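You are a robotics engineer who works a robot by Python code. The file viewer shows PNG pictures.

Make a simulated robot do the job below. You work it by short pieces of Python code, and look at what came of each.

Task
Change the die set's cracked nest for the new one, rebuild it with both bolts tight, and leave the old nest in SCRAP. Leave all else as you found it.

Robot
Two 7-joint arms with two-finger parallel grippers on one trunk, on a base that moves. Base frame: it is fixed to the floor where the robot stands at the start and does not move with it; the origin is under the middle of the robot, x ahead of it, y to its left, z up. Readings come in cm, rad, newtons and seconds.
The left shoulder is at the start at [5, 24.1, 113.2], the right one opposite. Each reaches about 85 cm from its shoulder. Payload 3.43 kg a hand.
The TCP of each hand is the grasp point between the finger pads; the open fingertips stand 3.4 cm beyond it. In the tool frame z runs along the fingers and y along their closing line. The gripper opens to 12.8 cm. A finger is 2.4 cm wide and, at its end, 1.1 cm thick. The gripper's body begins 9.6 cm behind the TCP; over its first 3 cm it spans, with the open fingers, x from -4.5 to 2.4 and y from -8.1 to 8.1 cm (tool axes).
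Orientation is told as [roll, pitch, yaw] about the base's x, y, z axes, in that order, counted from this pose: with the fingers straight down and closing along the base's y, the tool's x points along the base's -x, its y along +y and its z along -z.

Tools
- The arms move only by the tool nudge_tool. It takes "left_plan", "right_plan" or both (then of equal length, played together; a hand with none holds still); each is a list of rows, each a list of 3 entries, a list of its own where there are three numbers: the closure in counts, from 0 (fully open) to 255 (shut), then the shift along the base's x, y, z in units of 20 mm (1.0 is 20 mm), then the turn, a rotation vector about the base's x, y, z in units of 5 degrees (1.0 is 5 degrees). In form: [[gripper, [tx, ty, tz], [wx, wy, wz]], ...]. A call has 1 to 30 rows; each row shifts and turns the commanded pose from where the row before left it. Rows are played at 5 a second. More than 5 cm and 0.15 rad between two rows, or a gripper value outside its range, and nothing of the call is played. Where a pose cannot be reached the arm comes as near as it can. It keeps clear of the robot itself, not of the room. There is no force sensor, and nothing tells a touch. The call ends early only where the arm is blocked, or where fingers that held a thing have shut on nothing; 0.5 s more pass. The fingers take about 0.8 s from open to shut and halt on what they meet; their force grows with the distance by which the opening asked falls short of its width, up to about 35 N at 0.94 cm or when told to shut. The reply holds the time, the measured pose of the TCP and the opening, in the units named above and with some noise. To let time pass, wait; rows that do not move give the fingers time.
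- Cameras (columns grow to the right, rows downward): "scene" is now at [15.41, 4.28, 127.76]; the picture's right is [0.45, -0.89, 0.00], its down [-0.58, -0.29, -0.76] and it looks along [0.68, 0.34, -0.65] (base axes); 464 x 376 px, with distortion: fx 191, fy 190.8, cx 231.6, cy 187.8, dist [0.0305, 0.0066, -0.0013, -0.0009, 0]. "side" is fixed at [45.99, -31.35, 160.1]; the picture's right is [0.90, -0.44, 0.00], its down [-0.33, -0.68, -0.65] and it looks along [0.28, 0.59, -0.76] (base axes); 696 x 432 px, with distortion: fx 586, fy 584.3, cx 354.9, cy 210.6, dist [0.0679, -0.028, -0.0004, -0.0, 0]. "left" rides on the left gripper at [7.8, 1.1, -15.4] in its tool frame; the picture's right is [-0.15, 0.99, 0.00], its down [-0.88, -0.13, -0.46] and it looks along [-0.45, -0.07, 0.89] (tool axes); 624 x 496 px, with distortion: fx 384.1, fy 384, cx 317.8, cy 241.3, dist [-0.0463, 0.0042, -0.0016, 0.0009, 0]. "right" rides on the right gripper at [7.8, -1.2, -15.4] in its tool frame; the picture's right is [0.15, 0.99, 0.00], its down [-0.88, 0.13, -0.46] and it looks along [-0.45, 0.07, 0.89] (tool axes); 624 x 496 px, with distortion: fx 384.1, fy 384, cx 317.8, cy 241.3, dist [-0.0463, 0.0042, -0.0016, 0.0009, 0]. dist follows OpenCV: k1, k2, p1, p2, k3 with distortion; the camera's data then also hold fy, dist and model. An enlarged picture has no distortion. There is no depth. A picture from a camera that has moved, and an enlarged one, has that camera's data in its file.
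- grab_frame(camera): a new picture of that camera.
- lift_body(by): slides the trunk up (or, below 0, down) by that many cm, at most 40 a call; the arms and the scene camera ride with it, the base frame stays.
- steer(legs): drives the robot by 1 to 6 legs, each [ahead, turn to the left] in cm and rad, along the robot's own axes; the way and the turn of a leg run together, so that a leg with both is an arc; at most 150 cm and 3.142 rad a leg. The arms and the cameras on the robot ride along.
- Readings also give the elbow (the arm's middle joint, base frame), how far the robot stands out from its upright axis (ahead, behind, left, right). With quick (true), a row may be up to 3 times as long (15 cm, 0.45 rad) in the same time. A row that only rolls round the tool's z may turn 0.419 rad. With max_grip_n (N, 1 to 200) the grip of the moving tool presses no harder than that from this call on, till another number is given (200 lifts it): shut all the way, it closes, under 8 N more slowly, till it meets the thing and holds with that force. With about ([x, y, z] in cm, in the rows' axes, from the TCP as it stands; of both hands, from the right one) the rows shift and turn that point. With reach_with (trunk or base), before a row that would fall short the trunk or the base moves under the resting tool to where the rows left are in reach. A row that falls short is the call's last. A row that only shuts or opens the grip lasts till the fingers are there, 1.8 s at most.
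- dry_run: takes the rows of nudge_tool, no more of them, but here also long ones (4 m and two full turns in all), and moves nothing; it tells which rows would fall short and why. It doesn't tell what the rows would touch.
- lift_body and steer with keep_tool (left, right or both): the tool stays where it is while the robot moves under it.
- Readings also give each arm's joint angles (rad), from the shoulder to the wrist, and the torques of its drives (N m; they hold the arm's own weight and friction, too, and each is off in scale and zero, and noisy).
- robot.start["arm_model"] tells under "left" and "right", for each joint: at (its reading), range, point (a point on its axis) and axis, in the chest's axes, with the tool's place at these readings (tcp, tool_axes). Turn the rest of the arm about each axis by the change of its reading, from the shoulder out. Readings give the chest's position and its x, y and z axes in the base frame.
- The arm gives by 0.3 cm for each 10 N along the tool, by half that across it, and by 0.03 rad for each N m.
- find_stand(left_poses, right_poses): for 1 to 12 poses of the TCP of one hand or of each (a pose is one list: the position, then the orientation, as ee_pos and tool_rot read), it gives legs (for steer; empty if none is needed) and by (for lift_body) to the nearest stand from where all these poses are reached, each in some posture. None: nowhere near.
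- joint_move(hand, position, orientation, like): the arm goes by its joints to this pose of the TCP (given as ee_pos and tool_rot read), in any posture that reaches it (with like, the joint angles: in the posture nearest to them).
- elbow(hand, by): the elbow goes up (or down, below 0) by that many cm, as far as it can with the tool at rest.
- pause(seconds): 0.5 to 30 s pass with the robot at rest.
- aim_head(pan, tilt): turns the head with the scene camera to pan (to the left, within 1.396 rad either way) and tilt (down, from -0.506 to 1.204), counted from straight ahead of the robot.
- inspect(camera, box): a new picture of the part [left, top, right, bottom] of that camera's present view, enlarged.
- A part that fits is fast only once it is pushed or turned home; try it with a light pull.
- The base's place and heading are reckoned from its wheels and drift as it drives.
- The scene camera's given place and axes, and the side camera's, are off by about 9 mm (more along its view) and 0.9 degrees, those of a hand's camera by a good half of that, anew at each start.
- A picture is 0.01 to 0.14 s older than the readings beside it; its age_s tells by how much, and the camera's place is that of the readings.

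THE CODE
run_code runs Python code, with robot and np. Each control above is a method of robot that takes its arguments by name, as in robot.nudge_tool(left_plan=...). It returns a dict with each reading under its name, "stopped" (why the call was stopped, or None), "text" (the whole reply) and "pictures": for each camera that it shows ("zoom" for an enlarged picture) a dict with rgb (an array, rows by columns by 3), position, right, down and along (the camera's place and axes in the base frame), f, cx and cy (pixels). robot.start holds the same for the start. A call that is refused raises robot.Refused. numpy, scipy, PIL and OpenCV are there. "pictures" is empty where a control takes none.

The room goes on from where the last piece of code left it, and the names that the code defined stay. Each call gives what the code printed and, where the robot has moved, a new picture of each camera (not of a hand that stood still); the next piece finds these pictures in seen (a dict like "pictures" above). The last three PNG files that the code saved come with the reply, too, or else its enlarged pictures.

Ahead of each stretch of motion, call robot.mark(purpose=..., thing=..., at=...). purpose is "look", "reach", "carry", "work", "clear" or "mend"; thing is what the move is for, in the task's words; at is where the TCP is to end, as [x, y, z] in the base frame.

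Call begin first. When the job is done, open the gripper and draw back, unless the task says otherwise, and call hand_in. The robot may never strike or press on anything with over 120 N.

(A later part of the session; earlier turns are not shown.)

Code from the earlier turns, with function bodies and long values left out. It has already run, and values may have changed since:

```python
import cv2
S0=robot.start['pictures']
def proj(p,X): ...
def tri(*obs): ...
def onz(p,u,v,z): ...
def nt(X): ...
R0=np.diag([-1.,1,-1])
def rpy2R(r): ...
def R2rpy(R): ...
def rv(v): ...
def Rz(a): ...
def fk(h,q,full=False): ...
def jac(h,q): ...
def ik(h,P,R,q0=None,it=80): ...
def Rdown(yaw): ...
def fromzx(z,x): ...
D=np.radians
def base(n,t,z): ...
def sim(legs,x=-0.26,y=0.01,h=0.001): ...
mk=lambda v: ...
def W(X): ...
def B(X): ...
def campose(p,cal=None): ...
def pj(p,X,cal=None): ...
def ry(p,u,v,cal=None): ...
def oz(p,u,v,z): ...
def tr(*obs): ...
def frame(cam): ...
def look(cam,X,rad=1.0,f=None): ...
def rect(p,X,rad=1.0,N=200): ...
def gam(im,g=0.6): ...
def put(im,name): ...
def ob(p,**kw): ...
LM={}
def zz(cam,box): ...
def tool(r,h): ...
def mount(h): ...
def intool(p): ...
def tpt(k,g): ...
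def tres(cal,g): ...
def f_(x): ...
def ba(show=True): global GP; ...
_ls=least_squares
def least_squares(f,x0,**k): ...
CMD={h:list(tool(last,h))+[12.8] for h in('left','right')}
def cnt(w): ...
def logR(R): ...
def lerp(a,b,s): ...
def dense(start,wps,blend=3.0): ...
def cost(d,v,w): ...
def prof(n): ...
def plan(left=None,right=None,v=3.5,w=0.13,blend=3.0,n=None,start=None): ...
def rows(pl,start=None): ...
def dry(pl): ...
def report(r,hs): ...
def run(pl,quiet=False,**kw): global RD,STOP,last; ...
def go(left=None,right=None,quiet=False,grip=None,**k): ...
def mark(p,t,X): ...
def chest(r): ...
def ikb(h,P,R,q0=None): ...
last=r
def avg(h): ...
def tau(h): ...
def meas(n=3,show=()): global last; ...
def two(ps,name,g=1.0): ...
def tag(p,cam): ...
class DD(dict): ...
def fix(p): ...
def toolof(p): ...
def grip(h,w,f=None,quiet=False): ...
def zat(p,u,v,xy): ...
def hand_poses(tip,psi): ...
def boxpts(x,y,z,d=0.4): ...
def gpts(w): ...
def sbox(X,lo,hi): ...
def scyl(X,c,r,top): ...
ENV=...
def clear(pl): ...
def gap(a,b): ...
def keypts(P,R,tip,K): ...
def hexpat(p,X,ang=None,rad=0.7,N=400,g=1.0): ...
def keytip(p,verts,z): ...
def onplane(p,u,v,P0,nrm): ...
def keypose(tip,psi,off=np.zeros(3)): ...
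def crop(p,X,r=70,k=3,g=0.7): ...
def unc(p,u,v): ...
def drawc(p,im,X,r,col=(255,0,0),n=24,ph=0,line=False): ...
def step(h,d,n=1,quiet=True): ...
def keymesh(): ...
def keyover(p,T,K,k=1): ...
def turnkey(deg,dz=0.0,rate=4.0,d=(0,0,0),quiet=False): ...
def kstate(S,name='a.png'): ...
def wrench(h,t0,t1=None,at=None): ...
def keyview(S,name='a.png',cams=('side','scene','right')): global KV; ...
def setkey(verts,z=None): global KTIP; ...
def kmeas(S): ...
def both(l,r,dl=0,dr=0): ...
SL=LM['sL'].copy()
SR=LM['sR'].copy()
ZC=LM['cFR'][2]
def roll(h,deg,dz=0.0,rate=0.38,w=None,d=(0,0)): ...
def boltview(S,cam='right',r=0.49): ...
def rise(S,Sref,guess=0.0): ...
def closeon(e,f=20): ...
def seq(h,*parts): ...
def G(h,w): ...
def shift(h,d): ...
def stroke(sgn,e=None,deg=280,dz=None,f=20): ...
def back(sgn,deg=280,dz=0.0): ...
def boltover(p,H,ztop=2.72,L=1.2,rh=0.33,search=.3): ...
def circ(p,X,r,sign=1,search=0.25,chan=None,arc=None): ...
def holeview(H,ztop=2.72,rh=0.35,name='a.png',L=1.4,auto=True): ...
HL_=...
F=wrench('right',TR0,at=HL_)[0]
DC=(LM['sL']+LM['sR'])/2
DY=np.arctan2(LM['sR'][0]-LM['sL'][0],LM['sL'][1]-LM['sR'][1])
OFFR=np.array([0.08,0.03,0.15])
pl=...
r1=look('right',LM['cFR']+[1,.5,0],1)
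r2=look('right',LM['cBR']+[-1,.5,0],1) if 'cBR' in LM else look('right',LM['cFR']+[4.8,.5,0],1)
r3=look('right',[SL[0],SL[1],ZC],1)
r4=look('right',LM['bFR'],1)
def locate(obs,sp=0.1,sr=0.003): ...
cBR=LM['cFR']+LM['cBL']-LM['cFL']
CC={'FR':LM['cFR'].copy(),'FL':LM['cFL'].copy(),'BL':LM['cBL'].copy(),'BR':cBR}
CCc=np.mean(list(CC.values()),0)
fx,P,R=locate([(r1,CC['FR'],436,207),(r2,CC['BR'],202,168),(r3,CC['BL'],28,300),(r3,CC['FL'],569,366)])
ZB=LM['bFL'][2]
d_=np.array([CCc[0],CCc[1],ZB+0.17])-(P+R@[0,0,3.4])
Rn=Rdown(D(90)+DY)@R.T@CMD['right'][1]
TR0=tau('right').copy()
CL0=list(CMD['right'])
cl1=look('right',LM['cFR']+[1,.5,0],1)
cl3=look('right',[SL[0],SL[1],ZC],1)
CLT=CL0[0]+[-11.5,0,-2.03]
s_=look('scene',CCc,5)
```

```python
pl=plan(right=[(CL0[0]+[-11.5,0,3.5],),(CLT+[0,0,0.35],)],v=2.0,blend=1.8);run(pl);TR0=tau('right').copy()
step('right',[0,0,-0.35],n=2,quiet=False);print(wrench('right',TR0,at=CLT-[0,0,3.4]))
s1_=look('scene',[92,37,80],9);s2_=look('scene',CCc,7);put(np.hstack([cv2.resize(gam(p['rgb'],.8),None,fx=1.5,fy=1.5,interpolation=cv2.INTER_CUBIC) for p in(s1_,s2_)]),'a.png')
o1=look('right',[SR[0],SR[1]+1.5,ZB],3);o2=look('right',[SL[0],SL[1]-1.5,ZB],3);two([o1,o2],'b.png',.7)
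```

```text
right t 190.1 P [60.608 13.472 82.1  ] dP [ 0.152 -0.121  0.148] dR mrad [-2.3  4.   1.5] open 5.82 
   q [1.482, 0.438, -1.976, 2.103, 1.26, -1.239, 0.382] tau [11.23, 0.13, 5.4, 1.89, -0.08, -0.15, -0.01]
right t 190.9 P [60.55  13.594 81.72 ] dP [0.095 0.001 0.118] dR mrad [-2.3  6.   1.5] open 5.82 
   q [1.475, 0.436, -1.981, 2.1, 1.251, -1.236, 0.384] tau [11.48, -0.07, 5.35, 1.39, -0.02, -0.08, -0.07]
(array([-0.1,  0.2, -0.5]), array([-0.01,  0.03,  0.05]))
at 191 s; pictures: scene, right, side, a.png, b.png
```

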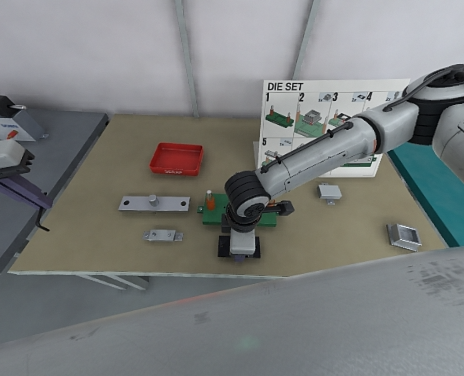

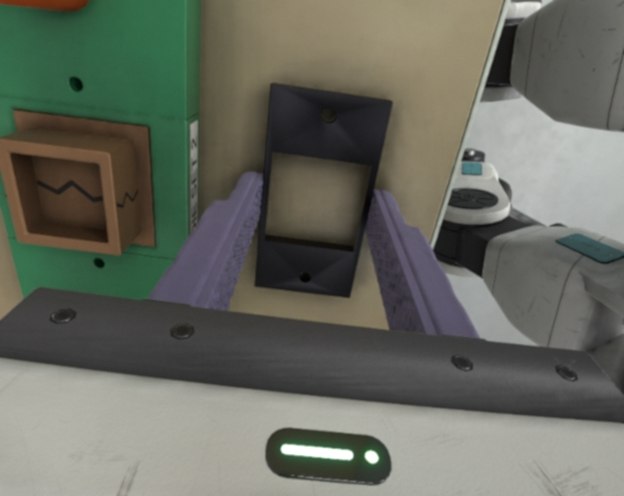

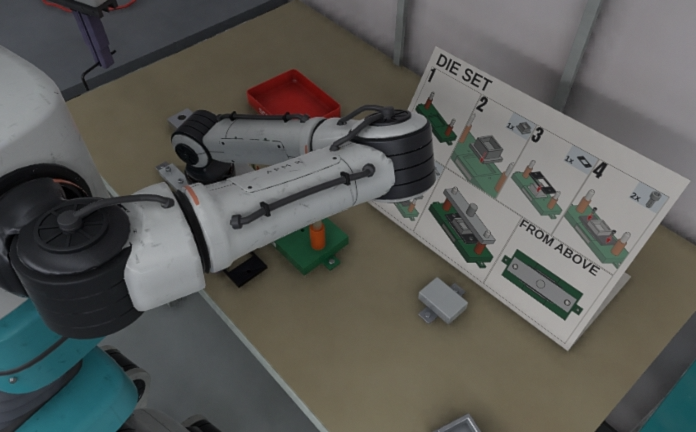

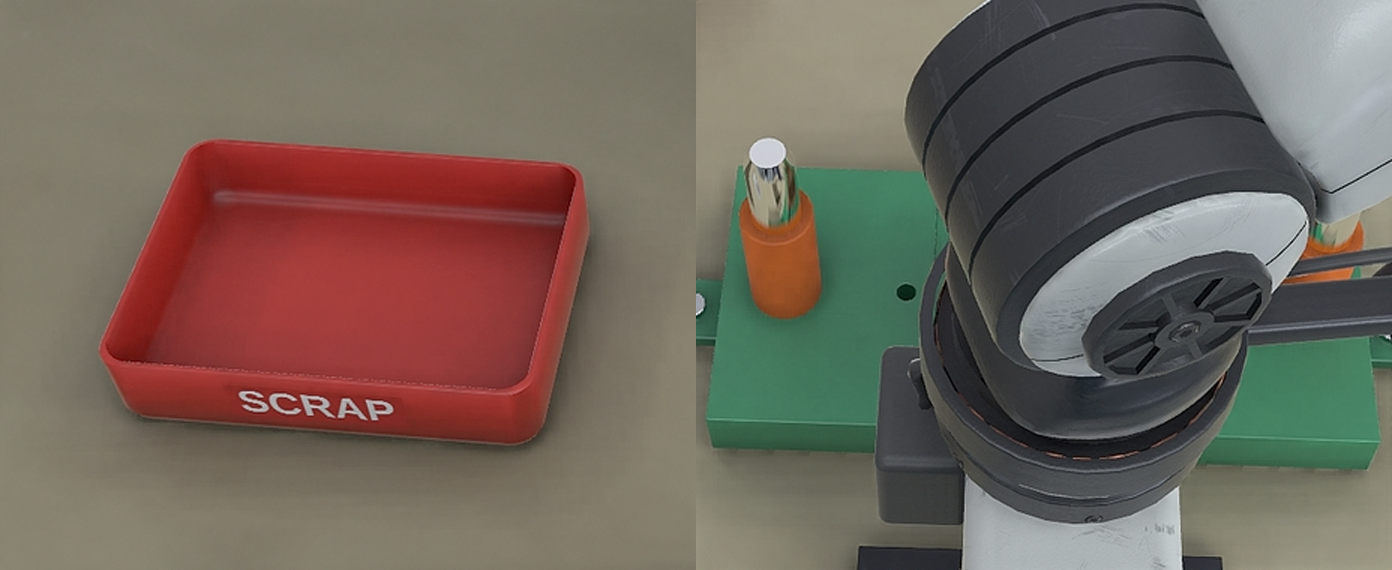

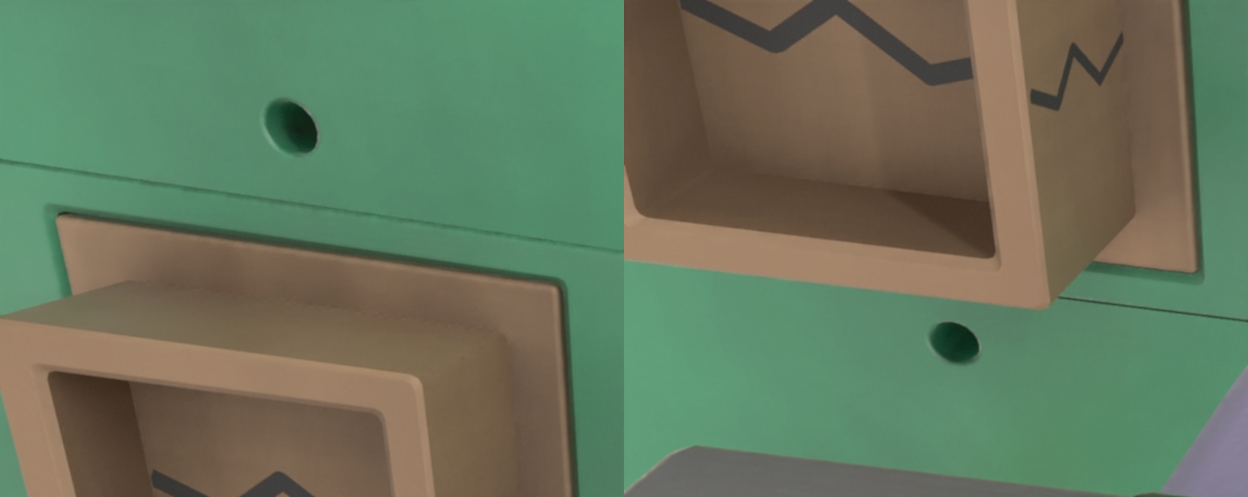

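```python
THR=np.array([LM['sR'][0],LM['sR'][1],ZB]);THL=np.array([LM['sL'][0],LM['sL'][1],ZB])
fx,P,R=locate([(o1,THR,291,127),(o2,THL,330.5,342.5)])
print('flange',[oz(fx(p),u,v,ZB) for p,u,v in((o1,55,213),(o1,560,283),(o2,1197-624,272))]);print('pocket',[oz(fx(p),u,v,ZB) for p,u,v in((o1,42,203),(o1,569,276),(o2,1206-624,284))])
fx0,P0,R0_=locate([(cl1,CC['FR'],459,204),(cl3,CC['BL'],645-624,300),(cl3,CC['FL'],1219-624,368),(cl1,[72.074,8.853,ZC],80,287)])
print('plate bottom',P[2]-(P0[2]-ZB))
ZT=78.08
print('tray foot',[oz(s1_,u/1.5,v/1.5,ZT) for u,v in((140,417),(520,445))])
for z in(81,81.3): print('rim',[np.round(oz(s1_,u/1.5,v/1.5,z),1) for u,v in((93,360),(528,396),(588,163),(197,138))])
print(tr((s1_,588/1.5,163/1.5),(tag(S0['side'],'side'),342.5,106)),tr((s1_,93/1.5,360/1.5),(tag(S0['side'],'side'),245,91)))
```

```text
locate res [-0.1 -0.   0.1  0.1] tool [60.532 13.592 81.74 ] -cmd [ 0.076 -0.     0.138] [-1.8  4.   2.6]
flange [array([75.262, 10.364, 80.13 ]), array([68.849, 10.3  , 80.13 ]), array([68.835, 16.713, 80.13 ])]
pocket [array([75.4  , 10.261, 80.13 ]), array([68.727, 10.191, 80.13 ]), array([68.729, 16.875, 80.13 ])]
locate res [-0.  -0.7  1.4  0.4 -2.2  0.4  0.5  0.1] tool [72.056 13.617 83.767] -cmd [11.601  0.024  2.165] [-1.9  3.9 -0.3]
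plate bottom 78.1028639895512
tray foot [array([86.266, 44.446, 78.08 ]), array([85.519, 29.198, 78.08 ])]
rim [array([86.6, 45.4, 81. ]), array([85.6, 28.5, 81. ]), array([98.6, 27.7, 81. ]), array([99.3, 44.6, 81. ])]
rim [array([86.4, 45.3, 81.3]), array([85.3, 28.4, 81.3]), array([98.3, 27.7, 81.3]), array([99. , 44.4, 81.3])]
(array([98.009, 27.609, 81.634]), [0.052, 0.052]) (array([86.305, 45.23 , 81.33 ]), [0.038, 0.038])
at 191 s; pictures: none, as the robot has not moved
```

```python
CL1=list(CMD['right'])
mark('clear','clamp plate',CMD['right'][0]+[0,0,6])
grip('right',7.0)
OFFR=np.array([0.08,0.0,0.13])
Rt=Rz(DY)@rv([0,D(-25),0])@R0
PN=np.array([CCc[0]+0.35,13.53,80.95])-Rt@[0,0,3.4]-OFFR
Rs=Rz(D(20))@Rt;PS=np.array([91.3,34.8,80.95-1.3])-Rs@[0,0,3.4]-OFFR
ENV['tray']=lambda X:np.maximum(sbox(X,[85.6,27.9,70],[98.8,45,81.4]),-sbox(X,[86.3,28.6,78.35],[98.2,44.4,90]))
print(ikb('right',PS,Rs),ikb('right',PS+[0,0,7],Rs))
w1=[(CMD['right'][0]+[0,0,5],),(PN+[-1.5,0,4.5],Rt,6.6),(PN+[0,0,2.5],)]
pl=plan(right=w1+[(PN,),(PN+[0,0,3],),(PN+[7.5,2,4.5],),(PS+[-2,-2,7],Rs),(PS+[0,0,5],),(PS,)]);dry(pl)
pl=plan(right=w1,v=2.8);clear(pl)
```

```text
right t 191.9 P [60.553 13.603 81.72 ] dP [0.098 0.011 0.118] dR mrad [-2.3  6.   1.5] open 6.94 
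   q [1.475, 0.436, -1.981, 2.1, 1.251, -1.236, 0.382] tau [11.22, 0.85, 4.69, 1.35, 0.03, -0.13, -0.05]
(array([ 1.202, -0.213, -1.383,  0.623,  0.837, -1.106,  0.793]), np.float64(2.815237975644586e-14)) (array([ 1.338, -0.144, -1.426,  0.788,  0.959, -1.232,  0.85 ]), np.float64(1.3156010351644653e-14))
dry 28 every row is in reach
right {'table': 0.76, 'base': 2.02, 'postL': 3.03, 'postR': 2.93, 'nest': 0.82}
at 192 s; pictures: scene, right, side
```

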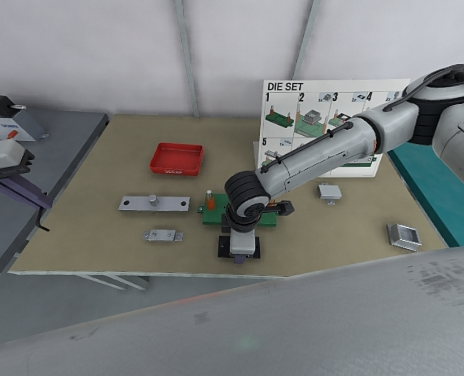

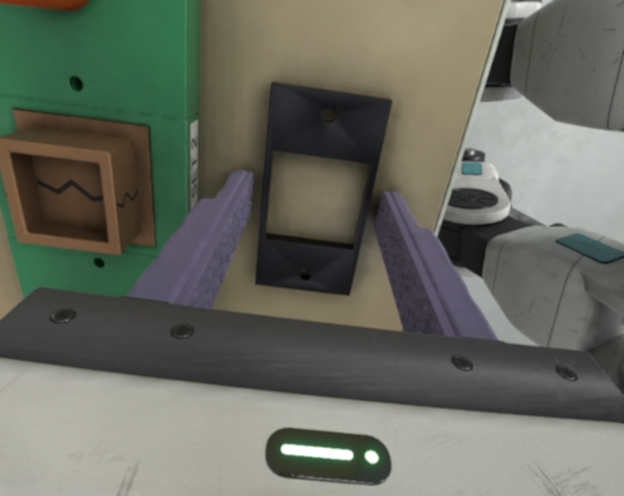

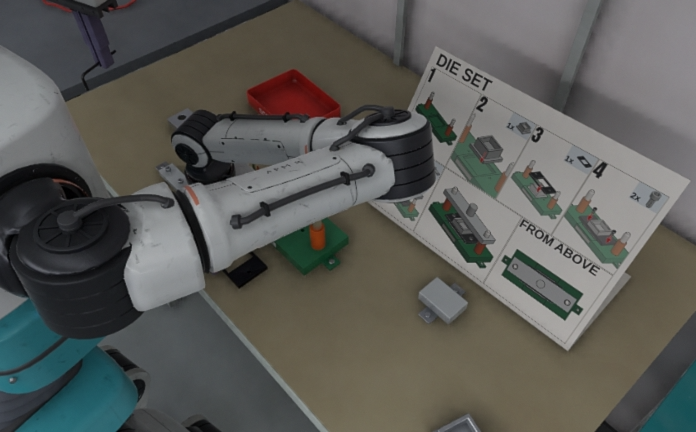

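```python
mark('reach','cracked nest',PN)
pl=plan(right=w1+[(PN+[0,0,0.0],)],v=2.5);clear(pl);run(pl)
o3=look('right',CCc+[0,0,1],5);put(gam(o3['rgb'],.7),'a.png')
```

```text
right {'table': 0.7, 'base': 0.18, 'postL': 2.68, 'postR': 2.58, 'nest': 0.76}
right t 196.0 P [71.043 13.525 84.   ] dP [ 0.151 -0.001  0.099] dR mrad [-1.8  3.3  7. ] open 6.66 
   q [1.379, 0.482, -1.868, 2.093, 0.812, -1.485, 1.957] tau [11.47, 0.37, 4.94, 1.78, -0.48, -0.23, -0.01]
at 196 s; pictures: scene, right, side, a.png
```

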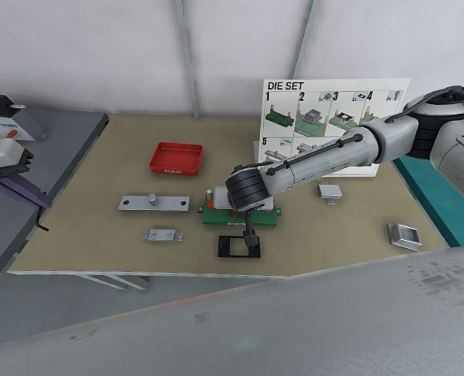

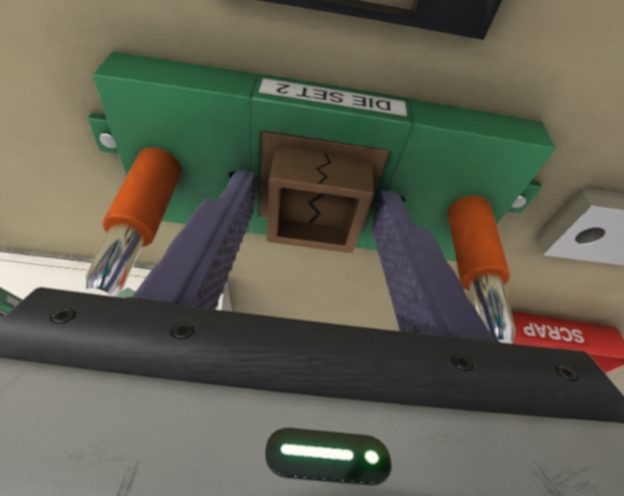

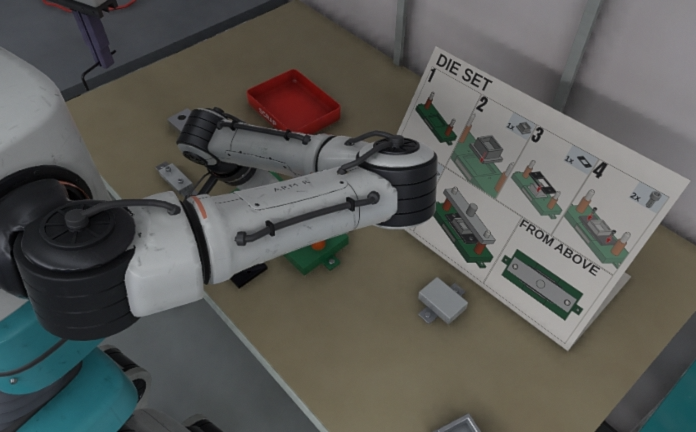

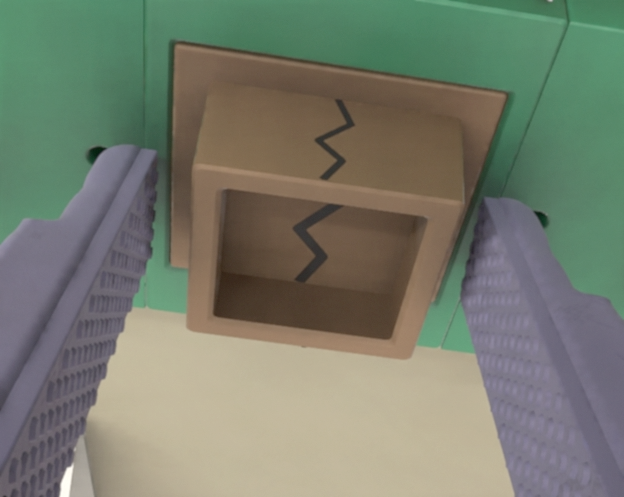

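```python
TR0=tau('right').copy()
grip('right',0,200)
mark('carry','cracked nest to SCRAP',PS)
go(right=[(PN+[0,0,1.2],)],v=0.7);F=wrench('right',TR0,at=CCc)[0];print(F);assert F[2]<8 and 4.5<last['right_opening']<5.2
pl=plan(right=[(PN+[0,0,4],),(PN+[8.5,2,4.8],),(PS+[-3,-4,6.3],Rs),(PS+[0,0,5.5],),(PS+[0,0,3.9],)],v=2.5,blend=2);clear(pl);run(pl)
s1_=look('scene',[92,36,80],9);s2_=look('side',[92,36,80],9);put(np.hstack([cv2.resize(s1_['rgb'],(530,434)),gam(s2_['rgb'],.7)]),'a.png')
```

```text
right t 197.2 P [71.03 13.55 84.02] dP [0.137 0.024 0.119] dR mrad [-1.8  3.3  7. ] open 4.95 
   q [1.379, 0.482, -1.866, 2.093, 0.81, -1.485, 1.955] tau [11.49, 0.61, 5.32, 1.57, -0.14, -0.23, -0.1]
right t 198.0 P [71.012 13.42  85.07 ] dP [ 0.119 -0.106 -0.031] dR mrad [-3.7  5.3  6.2] open 4.95 
   q [1.395, 0.489, -1.847, 2.107, 0.84, -1.501, 1.944] tau [13.81, 0.53, 6.91, 1.92, -0.92, -0.55, -0.04]
[-0.5 -0.4  6.7]
right {'base': 1.99, 'nest': -0.4, 'tray': 3.05}
right t 201.8 P [89.867 34.23  86.47 ] dP [-0.004 -0.075 -0.031] dR mrad [-0.8  2.2  0.8] open 4.95 
   q [1.4, -0.154, -1.677, 0.754, 1.173, -1.101, 0.897] tau [19.78, -0.49, 4.8, 0.4, -0.67, 0.42, -0.01]
at 202 s; pictures: scene, right, side, a.png
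```

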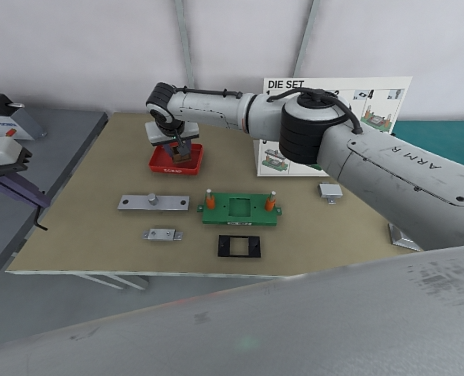

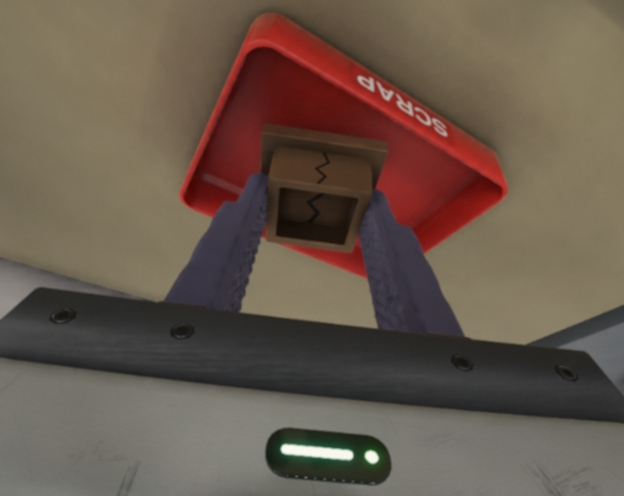

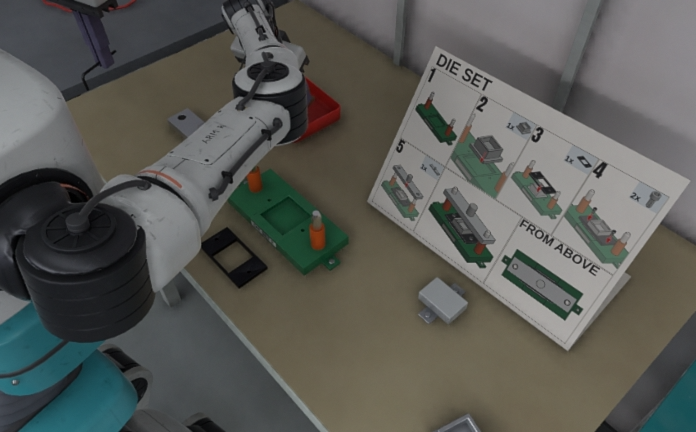

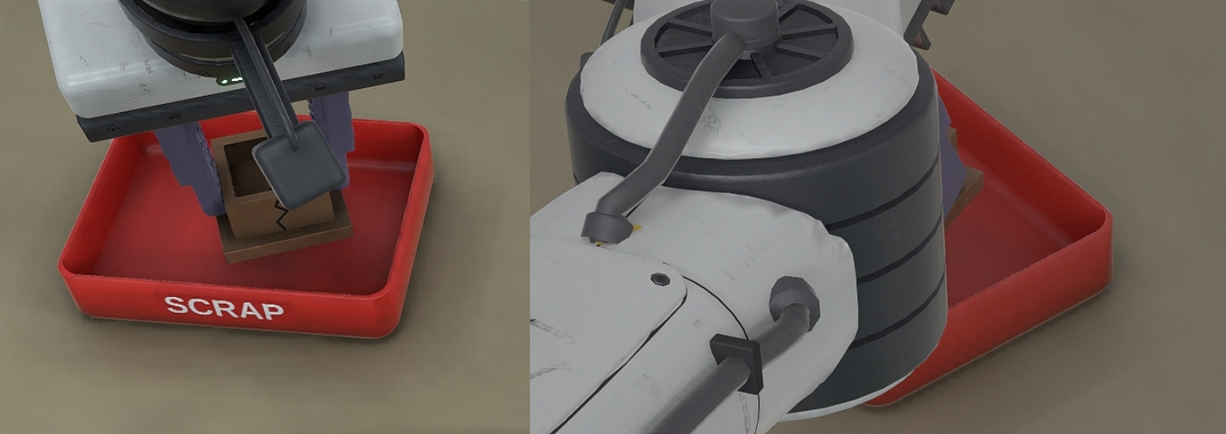

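```python
P,R=avg('right');o4=look('right',P+R@[0,0,3.4],5);put(gam(o4['rgb'],.7),'a.png')
s3_=look('scene',CCc-[0,0,1],5);s4_=look('side',CCc-[0,0,1],4);put(np.hstack([cv2.resize(gam(s3_['rgb'],.7),(530,434)),gam(s4_['rgb'],.6)]),'b.png')
s5_=look('scene',[63,35.5,79.5],1);put(crop(s5_,[63,35.5,79.5],r=100,k=3),'c.png')
```

```text
at 202 s; pictures: a.png, b.png, c.png
```

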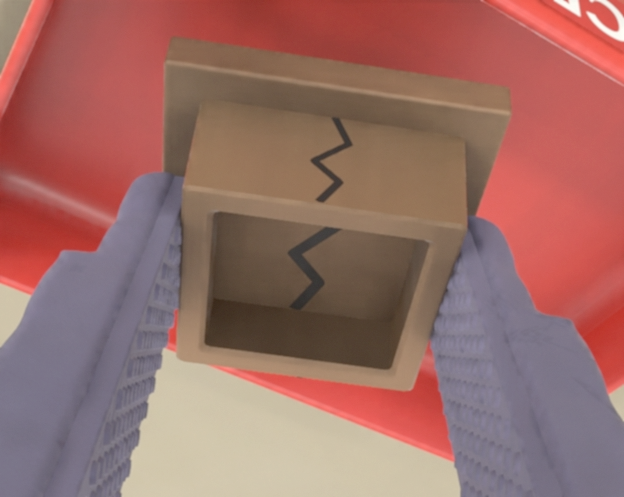

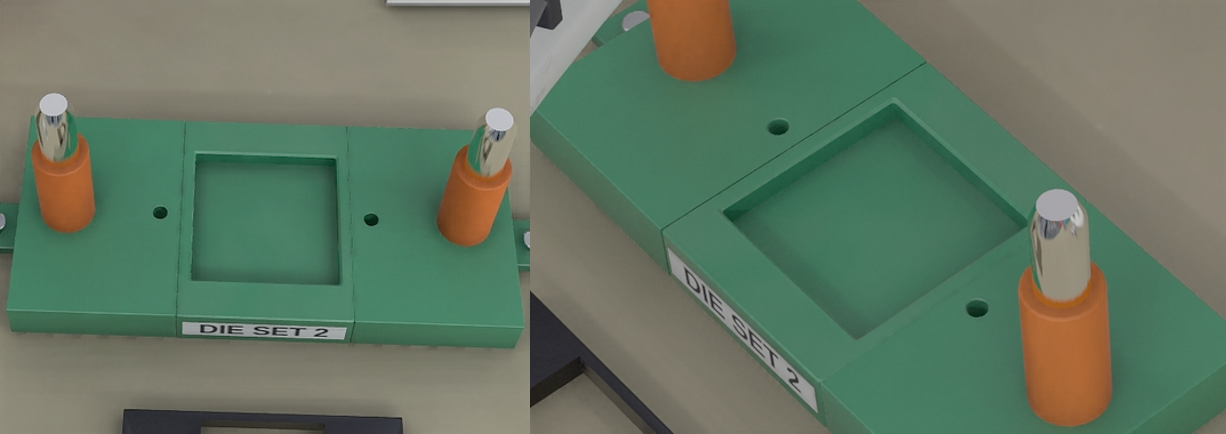

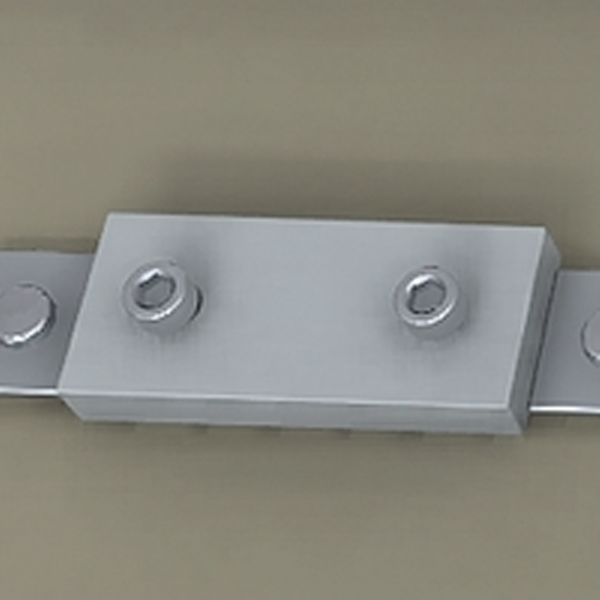

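```python
go(right=[(PS+[0.3,0.3,0.8],)],v=1.3);TR0=tau('right').copy()
for k in range(4):
    step('right',[0,0,-0.35 if k==0 else -0.2],quiet=False);F=wrench('right',TR0,at=PS+[1.5,.5,-4])[0];print(F)
    if F[2]<-2.0: break
s1_=look('scene',[92,36,80],9);put(s1_['rgb'],'a.png')
print({k:LM[k] for k in('nBL','nFL','fBL','fFL')})
```

```text
right t 203.1 P [90.187 34.812 83.55 ] dP [0.016 0.207 0.149] dR mrad [0.9 2.8 1.6] open 4.95 
   q [1.333, -0.222, -1.698, 0.6, 1.173, -1.026, 0.838] tau [19.75, -1.29, 3.63, 0.4, -0.7, 0.47, -0.01]
right t 203.6 P [90.289 34.594 83.11 ] dP [ 0.118 -0.011  0.059] dR mrad [0.9 2.8 1.6] open 4.95 
   q [1.326, -0.229, -1.698, 0.586, 1.171, -1.018, 0.833] tau [19.57, -2.17, 3.52, 0.27, -0.72, 0.5, -0.01]
[ 0.1  0.2 -0.3]
right t 203.9 P [90.368 34.58  83.03 ] dP [ 0.197 -0.025  0.179] dR mrad [-0.1  0.3  0.8] open 4.95 
   q [1.325, -0.23, -1.698, 0.581, 1.169, -1.016, 0.831] tau [17.84, -2.33, 3.21, -0.06, -0.54, 0.62, -0.07]
[ 1.1  1.3 -4.1]
{'nBL': array([ 68.35 , -31.283,  81.136]), 'nFL': array([ 63.612, -29.98 ,  81.145]), 'fBL': array([ 69.263, -30.809,  78.696]), 'fFL': array([ 63.121, -29.111,  78.77 ])}
at 204 s; pictures: scene, right, side, a.png
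```

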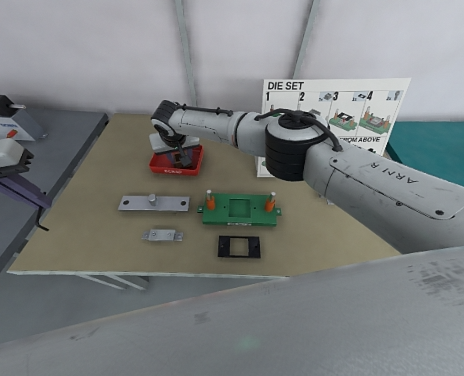

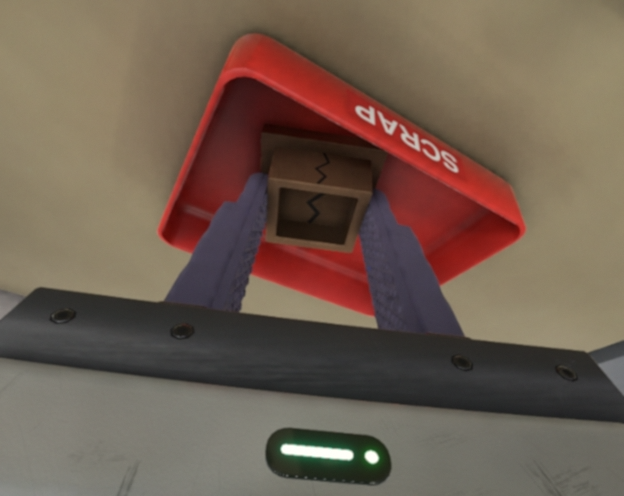

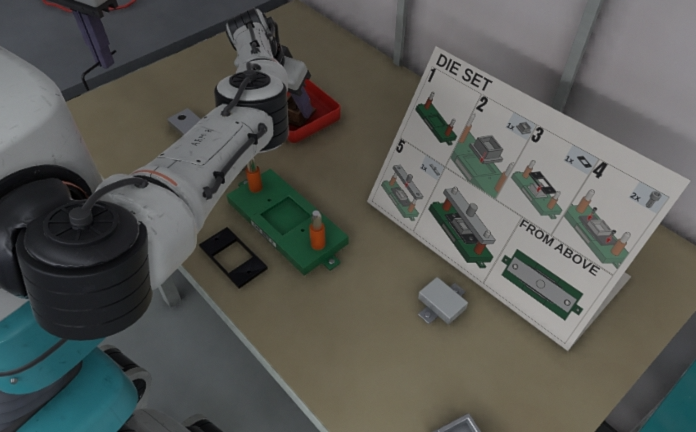

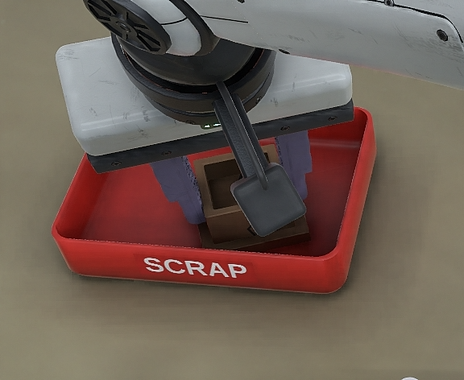

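```python
mark('clear','cracked nest',CMD['right'][0]+[-2,-1,7])
grip('right',6.3)
NN=np.array([65.32,-33.04,81.25]);RN=Rdown(D(74.6));del ENV['nest']
wv=[(CMD['right'][0]+[-1.5,-0.5,6],),([75,22,95.5],Rdown(D(35)),6.8),([66,-20,94],Rdown(D(65))),([NN[0],NN[1],91],RN),([NN[0],NN[1],86.0],)]
pl=plan(right=wv+[([NN[0],NN[1],83],),([NN[0],NN[1],87],),([63,5,87.5],Rdown(D(90))),([72,13.5,87],),([72,13.5,84],)],v=4.5,w=.14,blend=4);dry(pl)
pl=plan(right=wv,v=4.2,w=.14,blend=5);clear(pl);dry(pl)
```

```text
right t 204.7 P [90.384 34.596 83.06 ] dP [ 0.213 -0.008  0.209] dR mrad [-1.3  0.9  2.4] open 6.27 
   q [1.323, -0.234, -1.698, 0.574, 1.169, -1.016, 0.827] tau [15.84, -0.96, 2.68, 0.38, -0.27, 0.2, -0.02]
dry 35 every row is in reach
right {'table': 2.17, 'postL': 3.5, 'postR': 3.41, 'tray': 1.41}
dry 24 every row is in reach
at 205 s; pictures: scene, right, side
```

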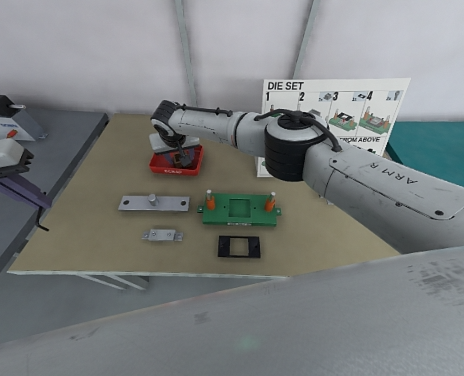

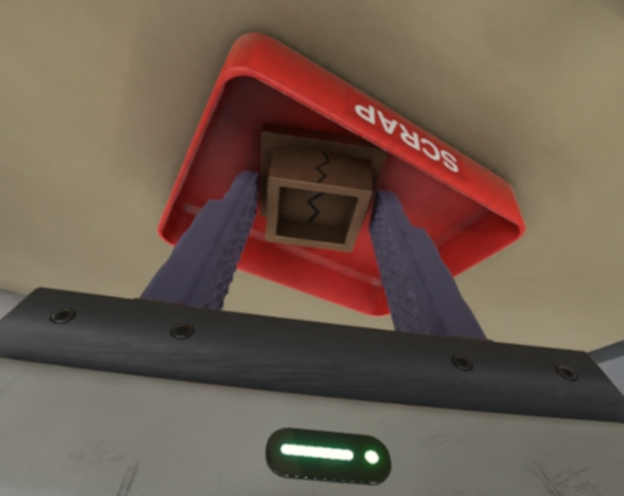

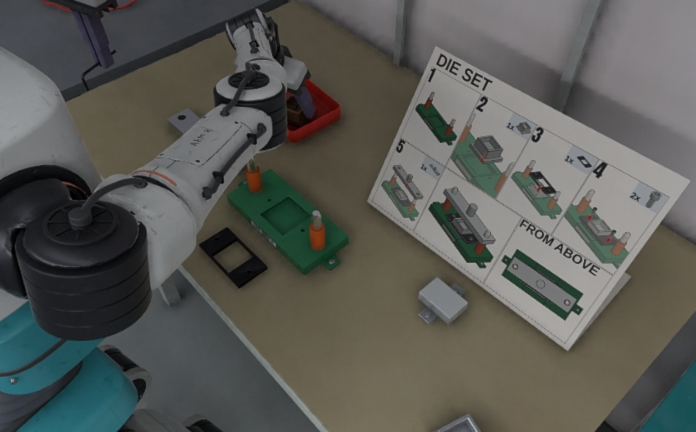

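```python
mark('reach','new nest',[NN[0],NN[1],82.9]);run(pl)
o5=look('right',NN-[0,0,1],4.3);put(cv2.resize(gam(o5['rgb'],.9),None,fx=2,fy=2,interpolation=cv2.INTER_CUBIC),'a.png')
s1_=look('scene',[92,36,80],9);put(s1_['rgb'],'b.png')
```

```text
right t 210.0 P [ 65.51 -33.07  86.22] dP [ 0.19 -0.03  0.22] dR mrad [-2.   7.8  5.5] open 6.86 
   q [1.431, 1.876, -1.782, 1.939, 1.485, -1.244, -1.018] tau [1.85, 2.57, 5.22, 0.45, -0.11, -0.05, 0.0]
at 210 s; pictures: scene, right, side, a.png, b.png
```

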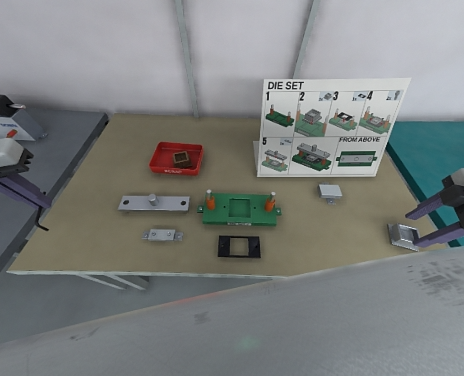

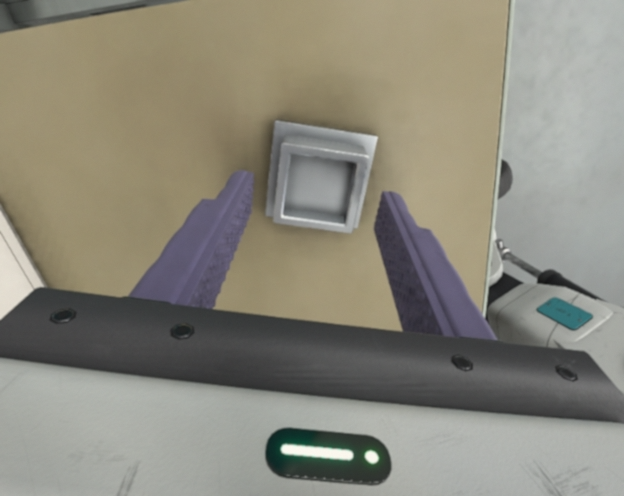

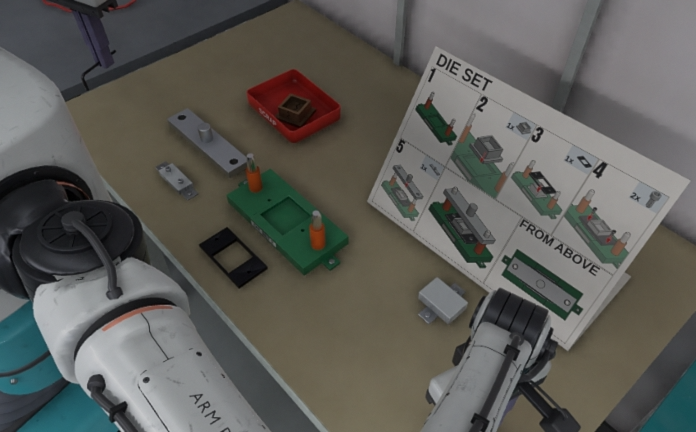

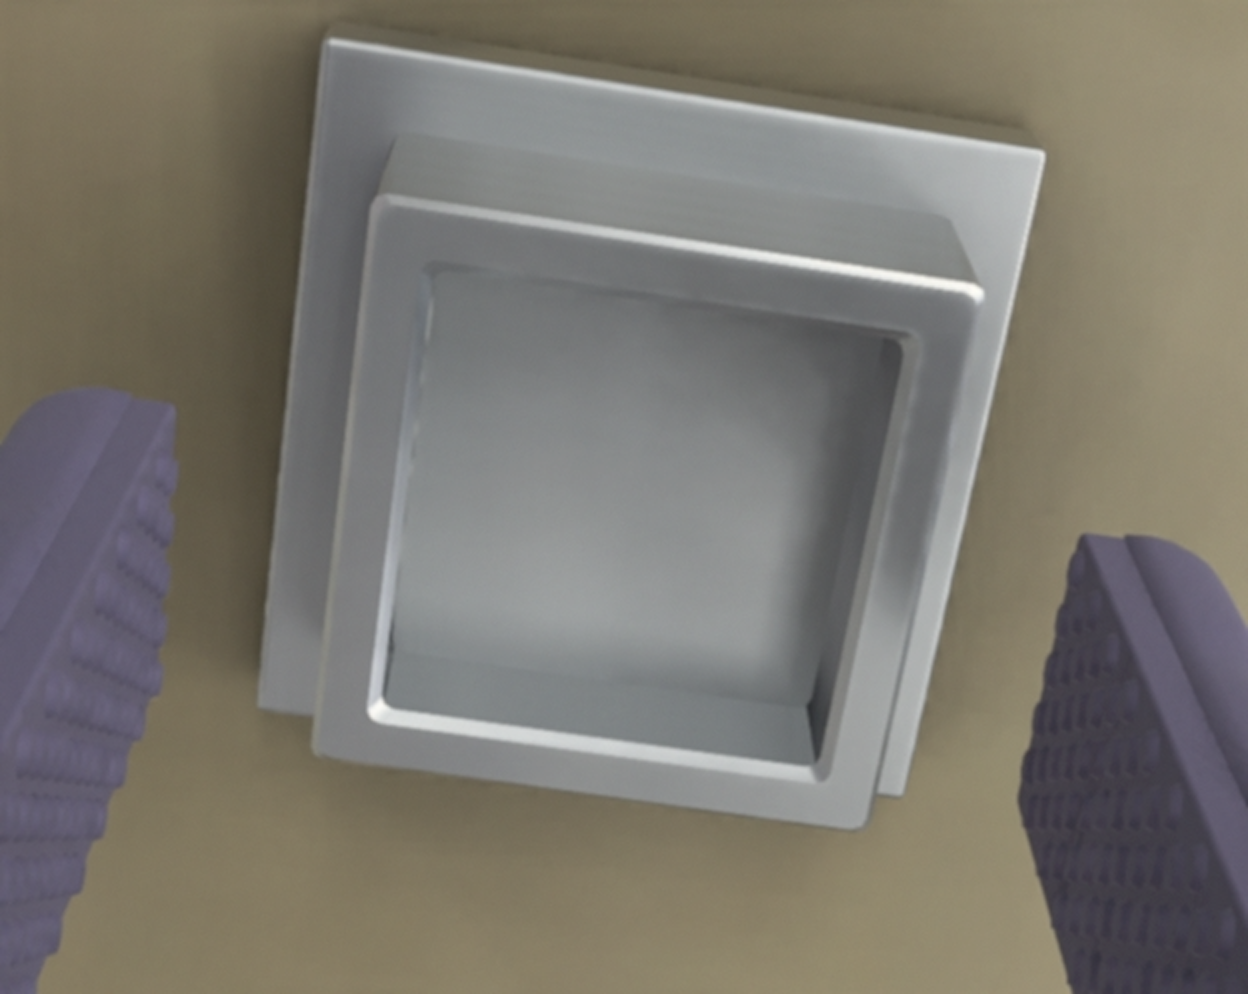

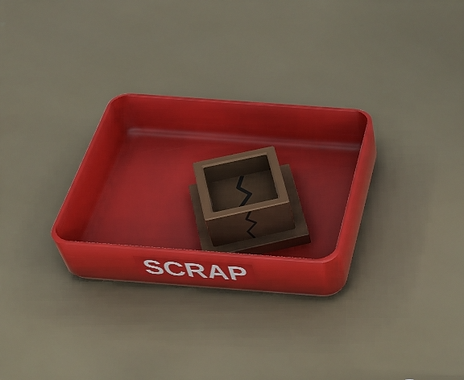

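```python
def quad(p,pts,z,k=1):
    X=np.array([oz(p,(u+.5)/k-.5,(v+.5)/k-.5,z) for u,v in pts]);E=np.roll(X,-1,0)-X
    ang=np.angle(np.mean(np.exp(4j*np.arctan2(E[:,1],E[:,0]))))/4
    print('centre',X.mean(0),'sides',np.round(np.linalg.norm(E,axis=1),2),'yaw',round(np.degrees(ang),2));return X.mean(0),ang
c1,a1_=quad(o5,[(322,36),(1048,150),(902,797),(257,709)],78.88,2);c2,a2_=quad(o5,[(371,191),(989,283),(867,831),(310,755)],81.25,2)
P,R=toolof(o5);print(P,logR(R@RN.T)*1000)
Rn=Rdown(D(90)+a1_)@R.T@CMD['right'][1];tgt=np.array([c1[0],c1[1],79.4+3.4])-(P-CMD['right'][0])
go(right=[(tgt,Rn,6.4)],v=1.3);TR0=tau('right').copy()
grip('right',0,200);print(wrench('right',TR0,at=c2))
o6=look('right',NN-[0,0,1],4.3);put(cv2.resize(gam(o6['rgb'],.9),None,fx=2,fy=2,interpolation=cv2.INTER_CUBIC),'a.png')
```

```text
centre [ 65.262 -33.093  78.88 ] sides [6.36 6.32 6.32 6.34] yaw -15.52
centre [ 65.257 -33.109  81.25 ] sides [4.99 4.97 4.96 4.95] yaw -15.51
[ 65.486 -33.015  86.204] [-1.569  8.212  5.82 ]
right t 211.3 P [ 65.429 -32.889  82.66 ] dP [0.333 0.229 0.064] dR mrad [-3.4  1.5  6.4] open 6.35 
   q [1.44, 1.847, -1.904, 1.913, 1.438, -1.121, -0.988] tau [2.25, 1.61, 5.05, 0.09, 0.03, -0.12, -0.04]
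right t 212.5 P [ 65.416 -32.895  82.65 ] dP [0.32  0.222 0.054] dR mrad [-2.4  5.3  4.4] open 4.97 
   q [1.44, 1.847, -1.904, 1.913, 1.44, -1.121, -0.988] tau [2.31, 2.26, 5.25, 0.54, -0.11, -0.07, 0.0]
(array([ 0.2, -0.3,  0.5]), array([-0.03, -0.02, -0.03]))
at 213 s; pictures: scene, right, side, a.png
```

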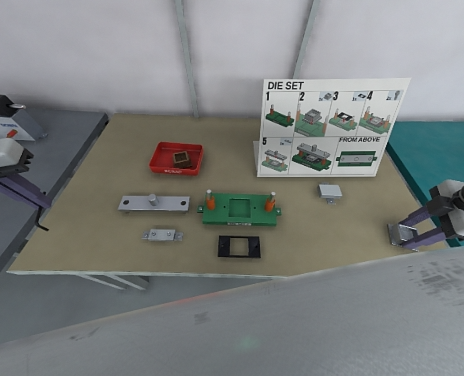

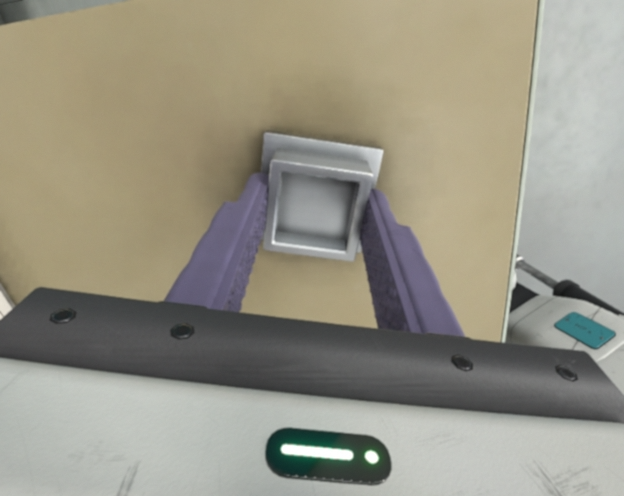

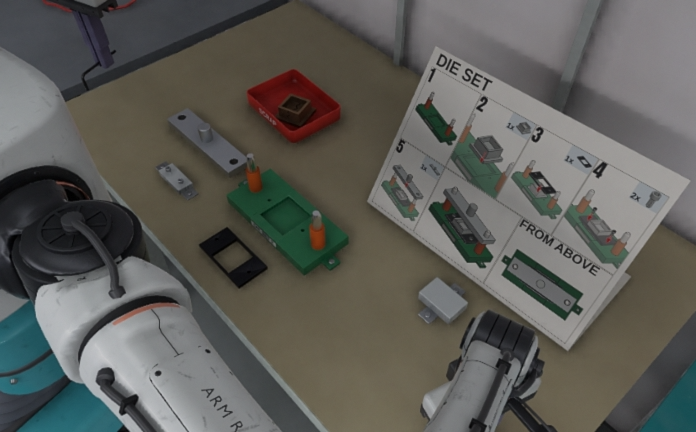

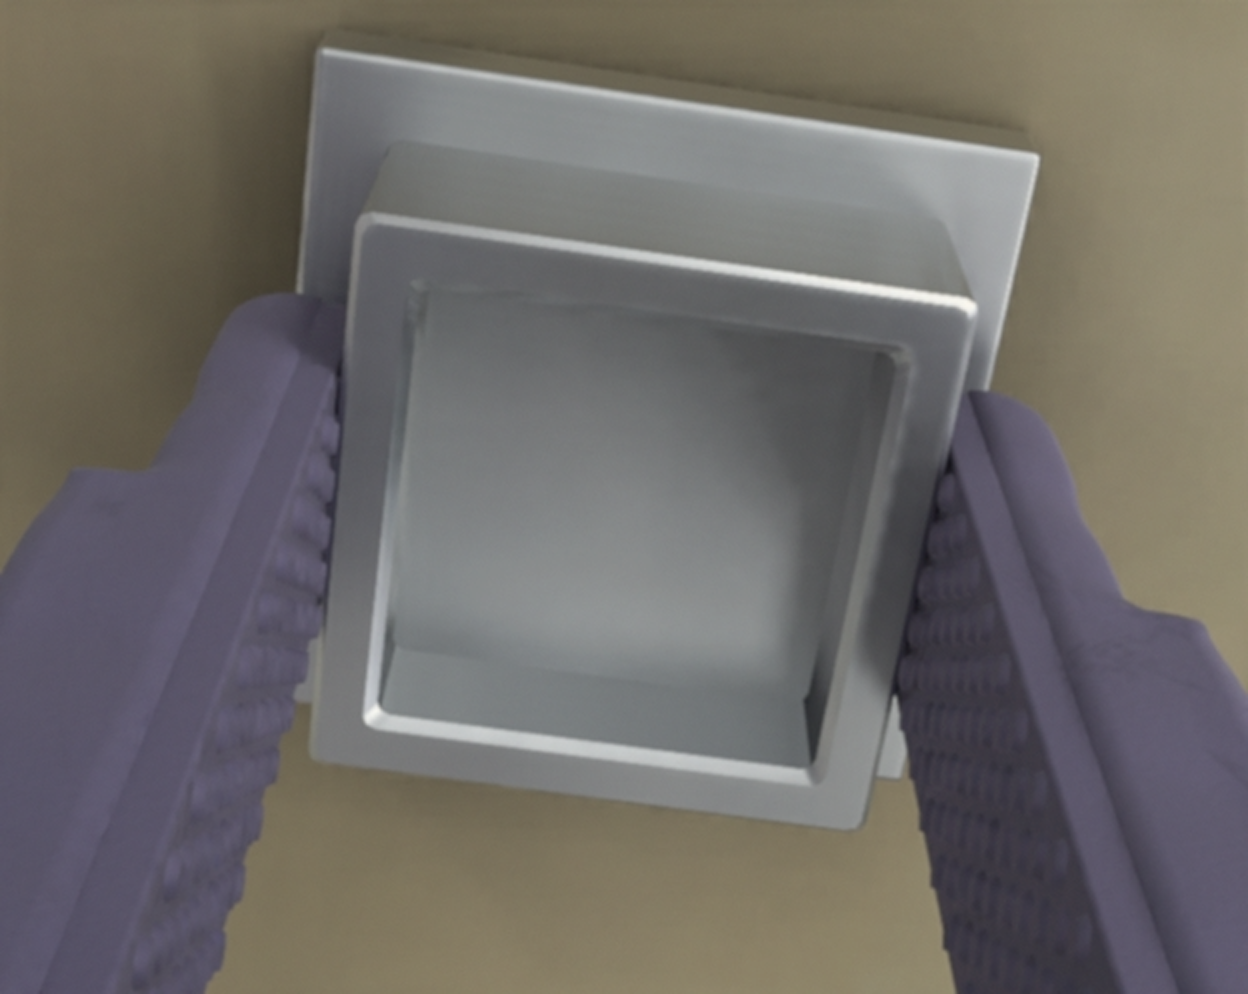

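```python
def fitnest(p,fl,tp,k=2):
    q=intool(p);Fm=np.array([[1,-1],[1,1],[-1,1],[-1,-1]],float)
    def f(x):
        Q=rv(x[3:6]);r=[]
        for pts,hw,z in((fl,3.19,0),(tp,2.5,-2.38)):
            for s,uv in zip(Fm,pts):
                if uv is not None: r.append(pj(q,x[:3]+Q@np.r_[s*hw,z])[0]-((np.array(uv)+.5)/k-.5))
        return np.r_[np.concatenate(r),x[3:5]/0.01]
    s=_ls(f,[0,0,3.8,0,0,0],x_scale='jac');print('flange top in tool',s.x[:3],np.round(s.x[3:]*1000,1),np.round(s.fun,1));return s.x
NX=fitnest(o6,[(315,45),(1042,153),(900,779),None],[(357,210),(979,298),(863,833),(307,761)])
PC=np.array([72.06,13.54,ZB]);OFFR=np.array([0.09,0.0,0.0])
Rp=Rdown(D(90)+DY)@rv(NX[3:]).T;Rpc=rv([0.002,-0.004,-0.002])@Rp
hov=PC+[0,0,0.8+0.5]-Rp@NX[:3]-OFFR
mark('carry','new nest',hov-[0,0,1.3])
pl=plan(right=[(CMD['right'][0]+[0,0,4],),([63,-5,87],Rpc),([63.5,hov[1],87],),(hov+[0,0,1.8],),(hov,)],v=3.0,blend=2.5);clear(pl);dry(pl);run(pl);TR0=tau('right').copy()
o6=look('right',PC+[0,0,2.6],4.3);put(cv2.resize(gam(o6['rgb'],.9),None,fx=2,fy=2,interpolation=cv2.INTER_CUBIC),'a.png')
o1=look('right',THR+[-1,.7,0],1);o2=look('right',LM['pR'],1) or o1;two([o1,o2],'b.png',.7)
s3_=look('scene',PC,1);put(cv2.resize(gam(s3_['rgb'],.7),None,fx=2,fy=2,interpolation=cv2.INTER_CUBIC),'c.png')
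```

```text
flange top in tool [ 0.079 -0.006  3.948] [-3.2  0.4 -0.9] [ 0.3  0.  -0.7 -0.4 -0.1  0.2 -0.4 -0.2  0.5  0.6  0.1 -0.1  0.1 -0.1 -0.3  0. ]
right {'table': 1.84, 'base': 1.84}
dry 23 every row is in reach
right t 217.6 P [72.05 13.61 85.44] dP [ 0.098 -0.007  0.062] dR mrad [-1.4  1.2  6. ] open 4.97 
   q [1.424, 0.527, -1.714, 1.805, 1.391, -1.389, -0.051] tau [15.27, 0.81, 7.66, 1.34, 0.02, -0.12, -0.06]
at 218 s; pictures: scene, right, side, a.png, b.png, c.png
```

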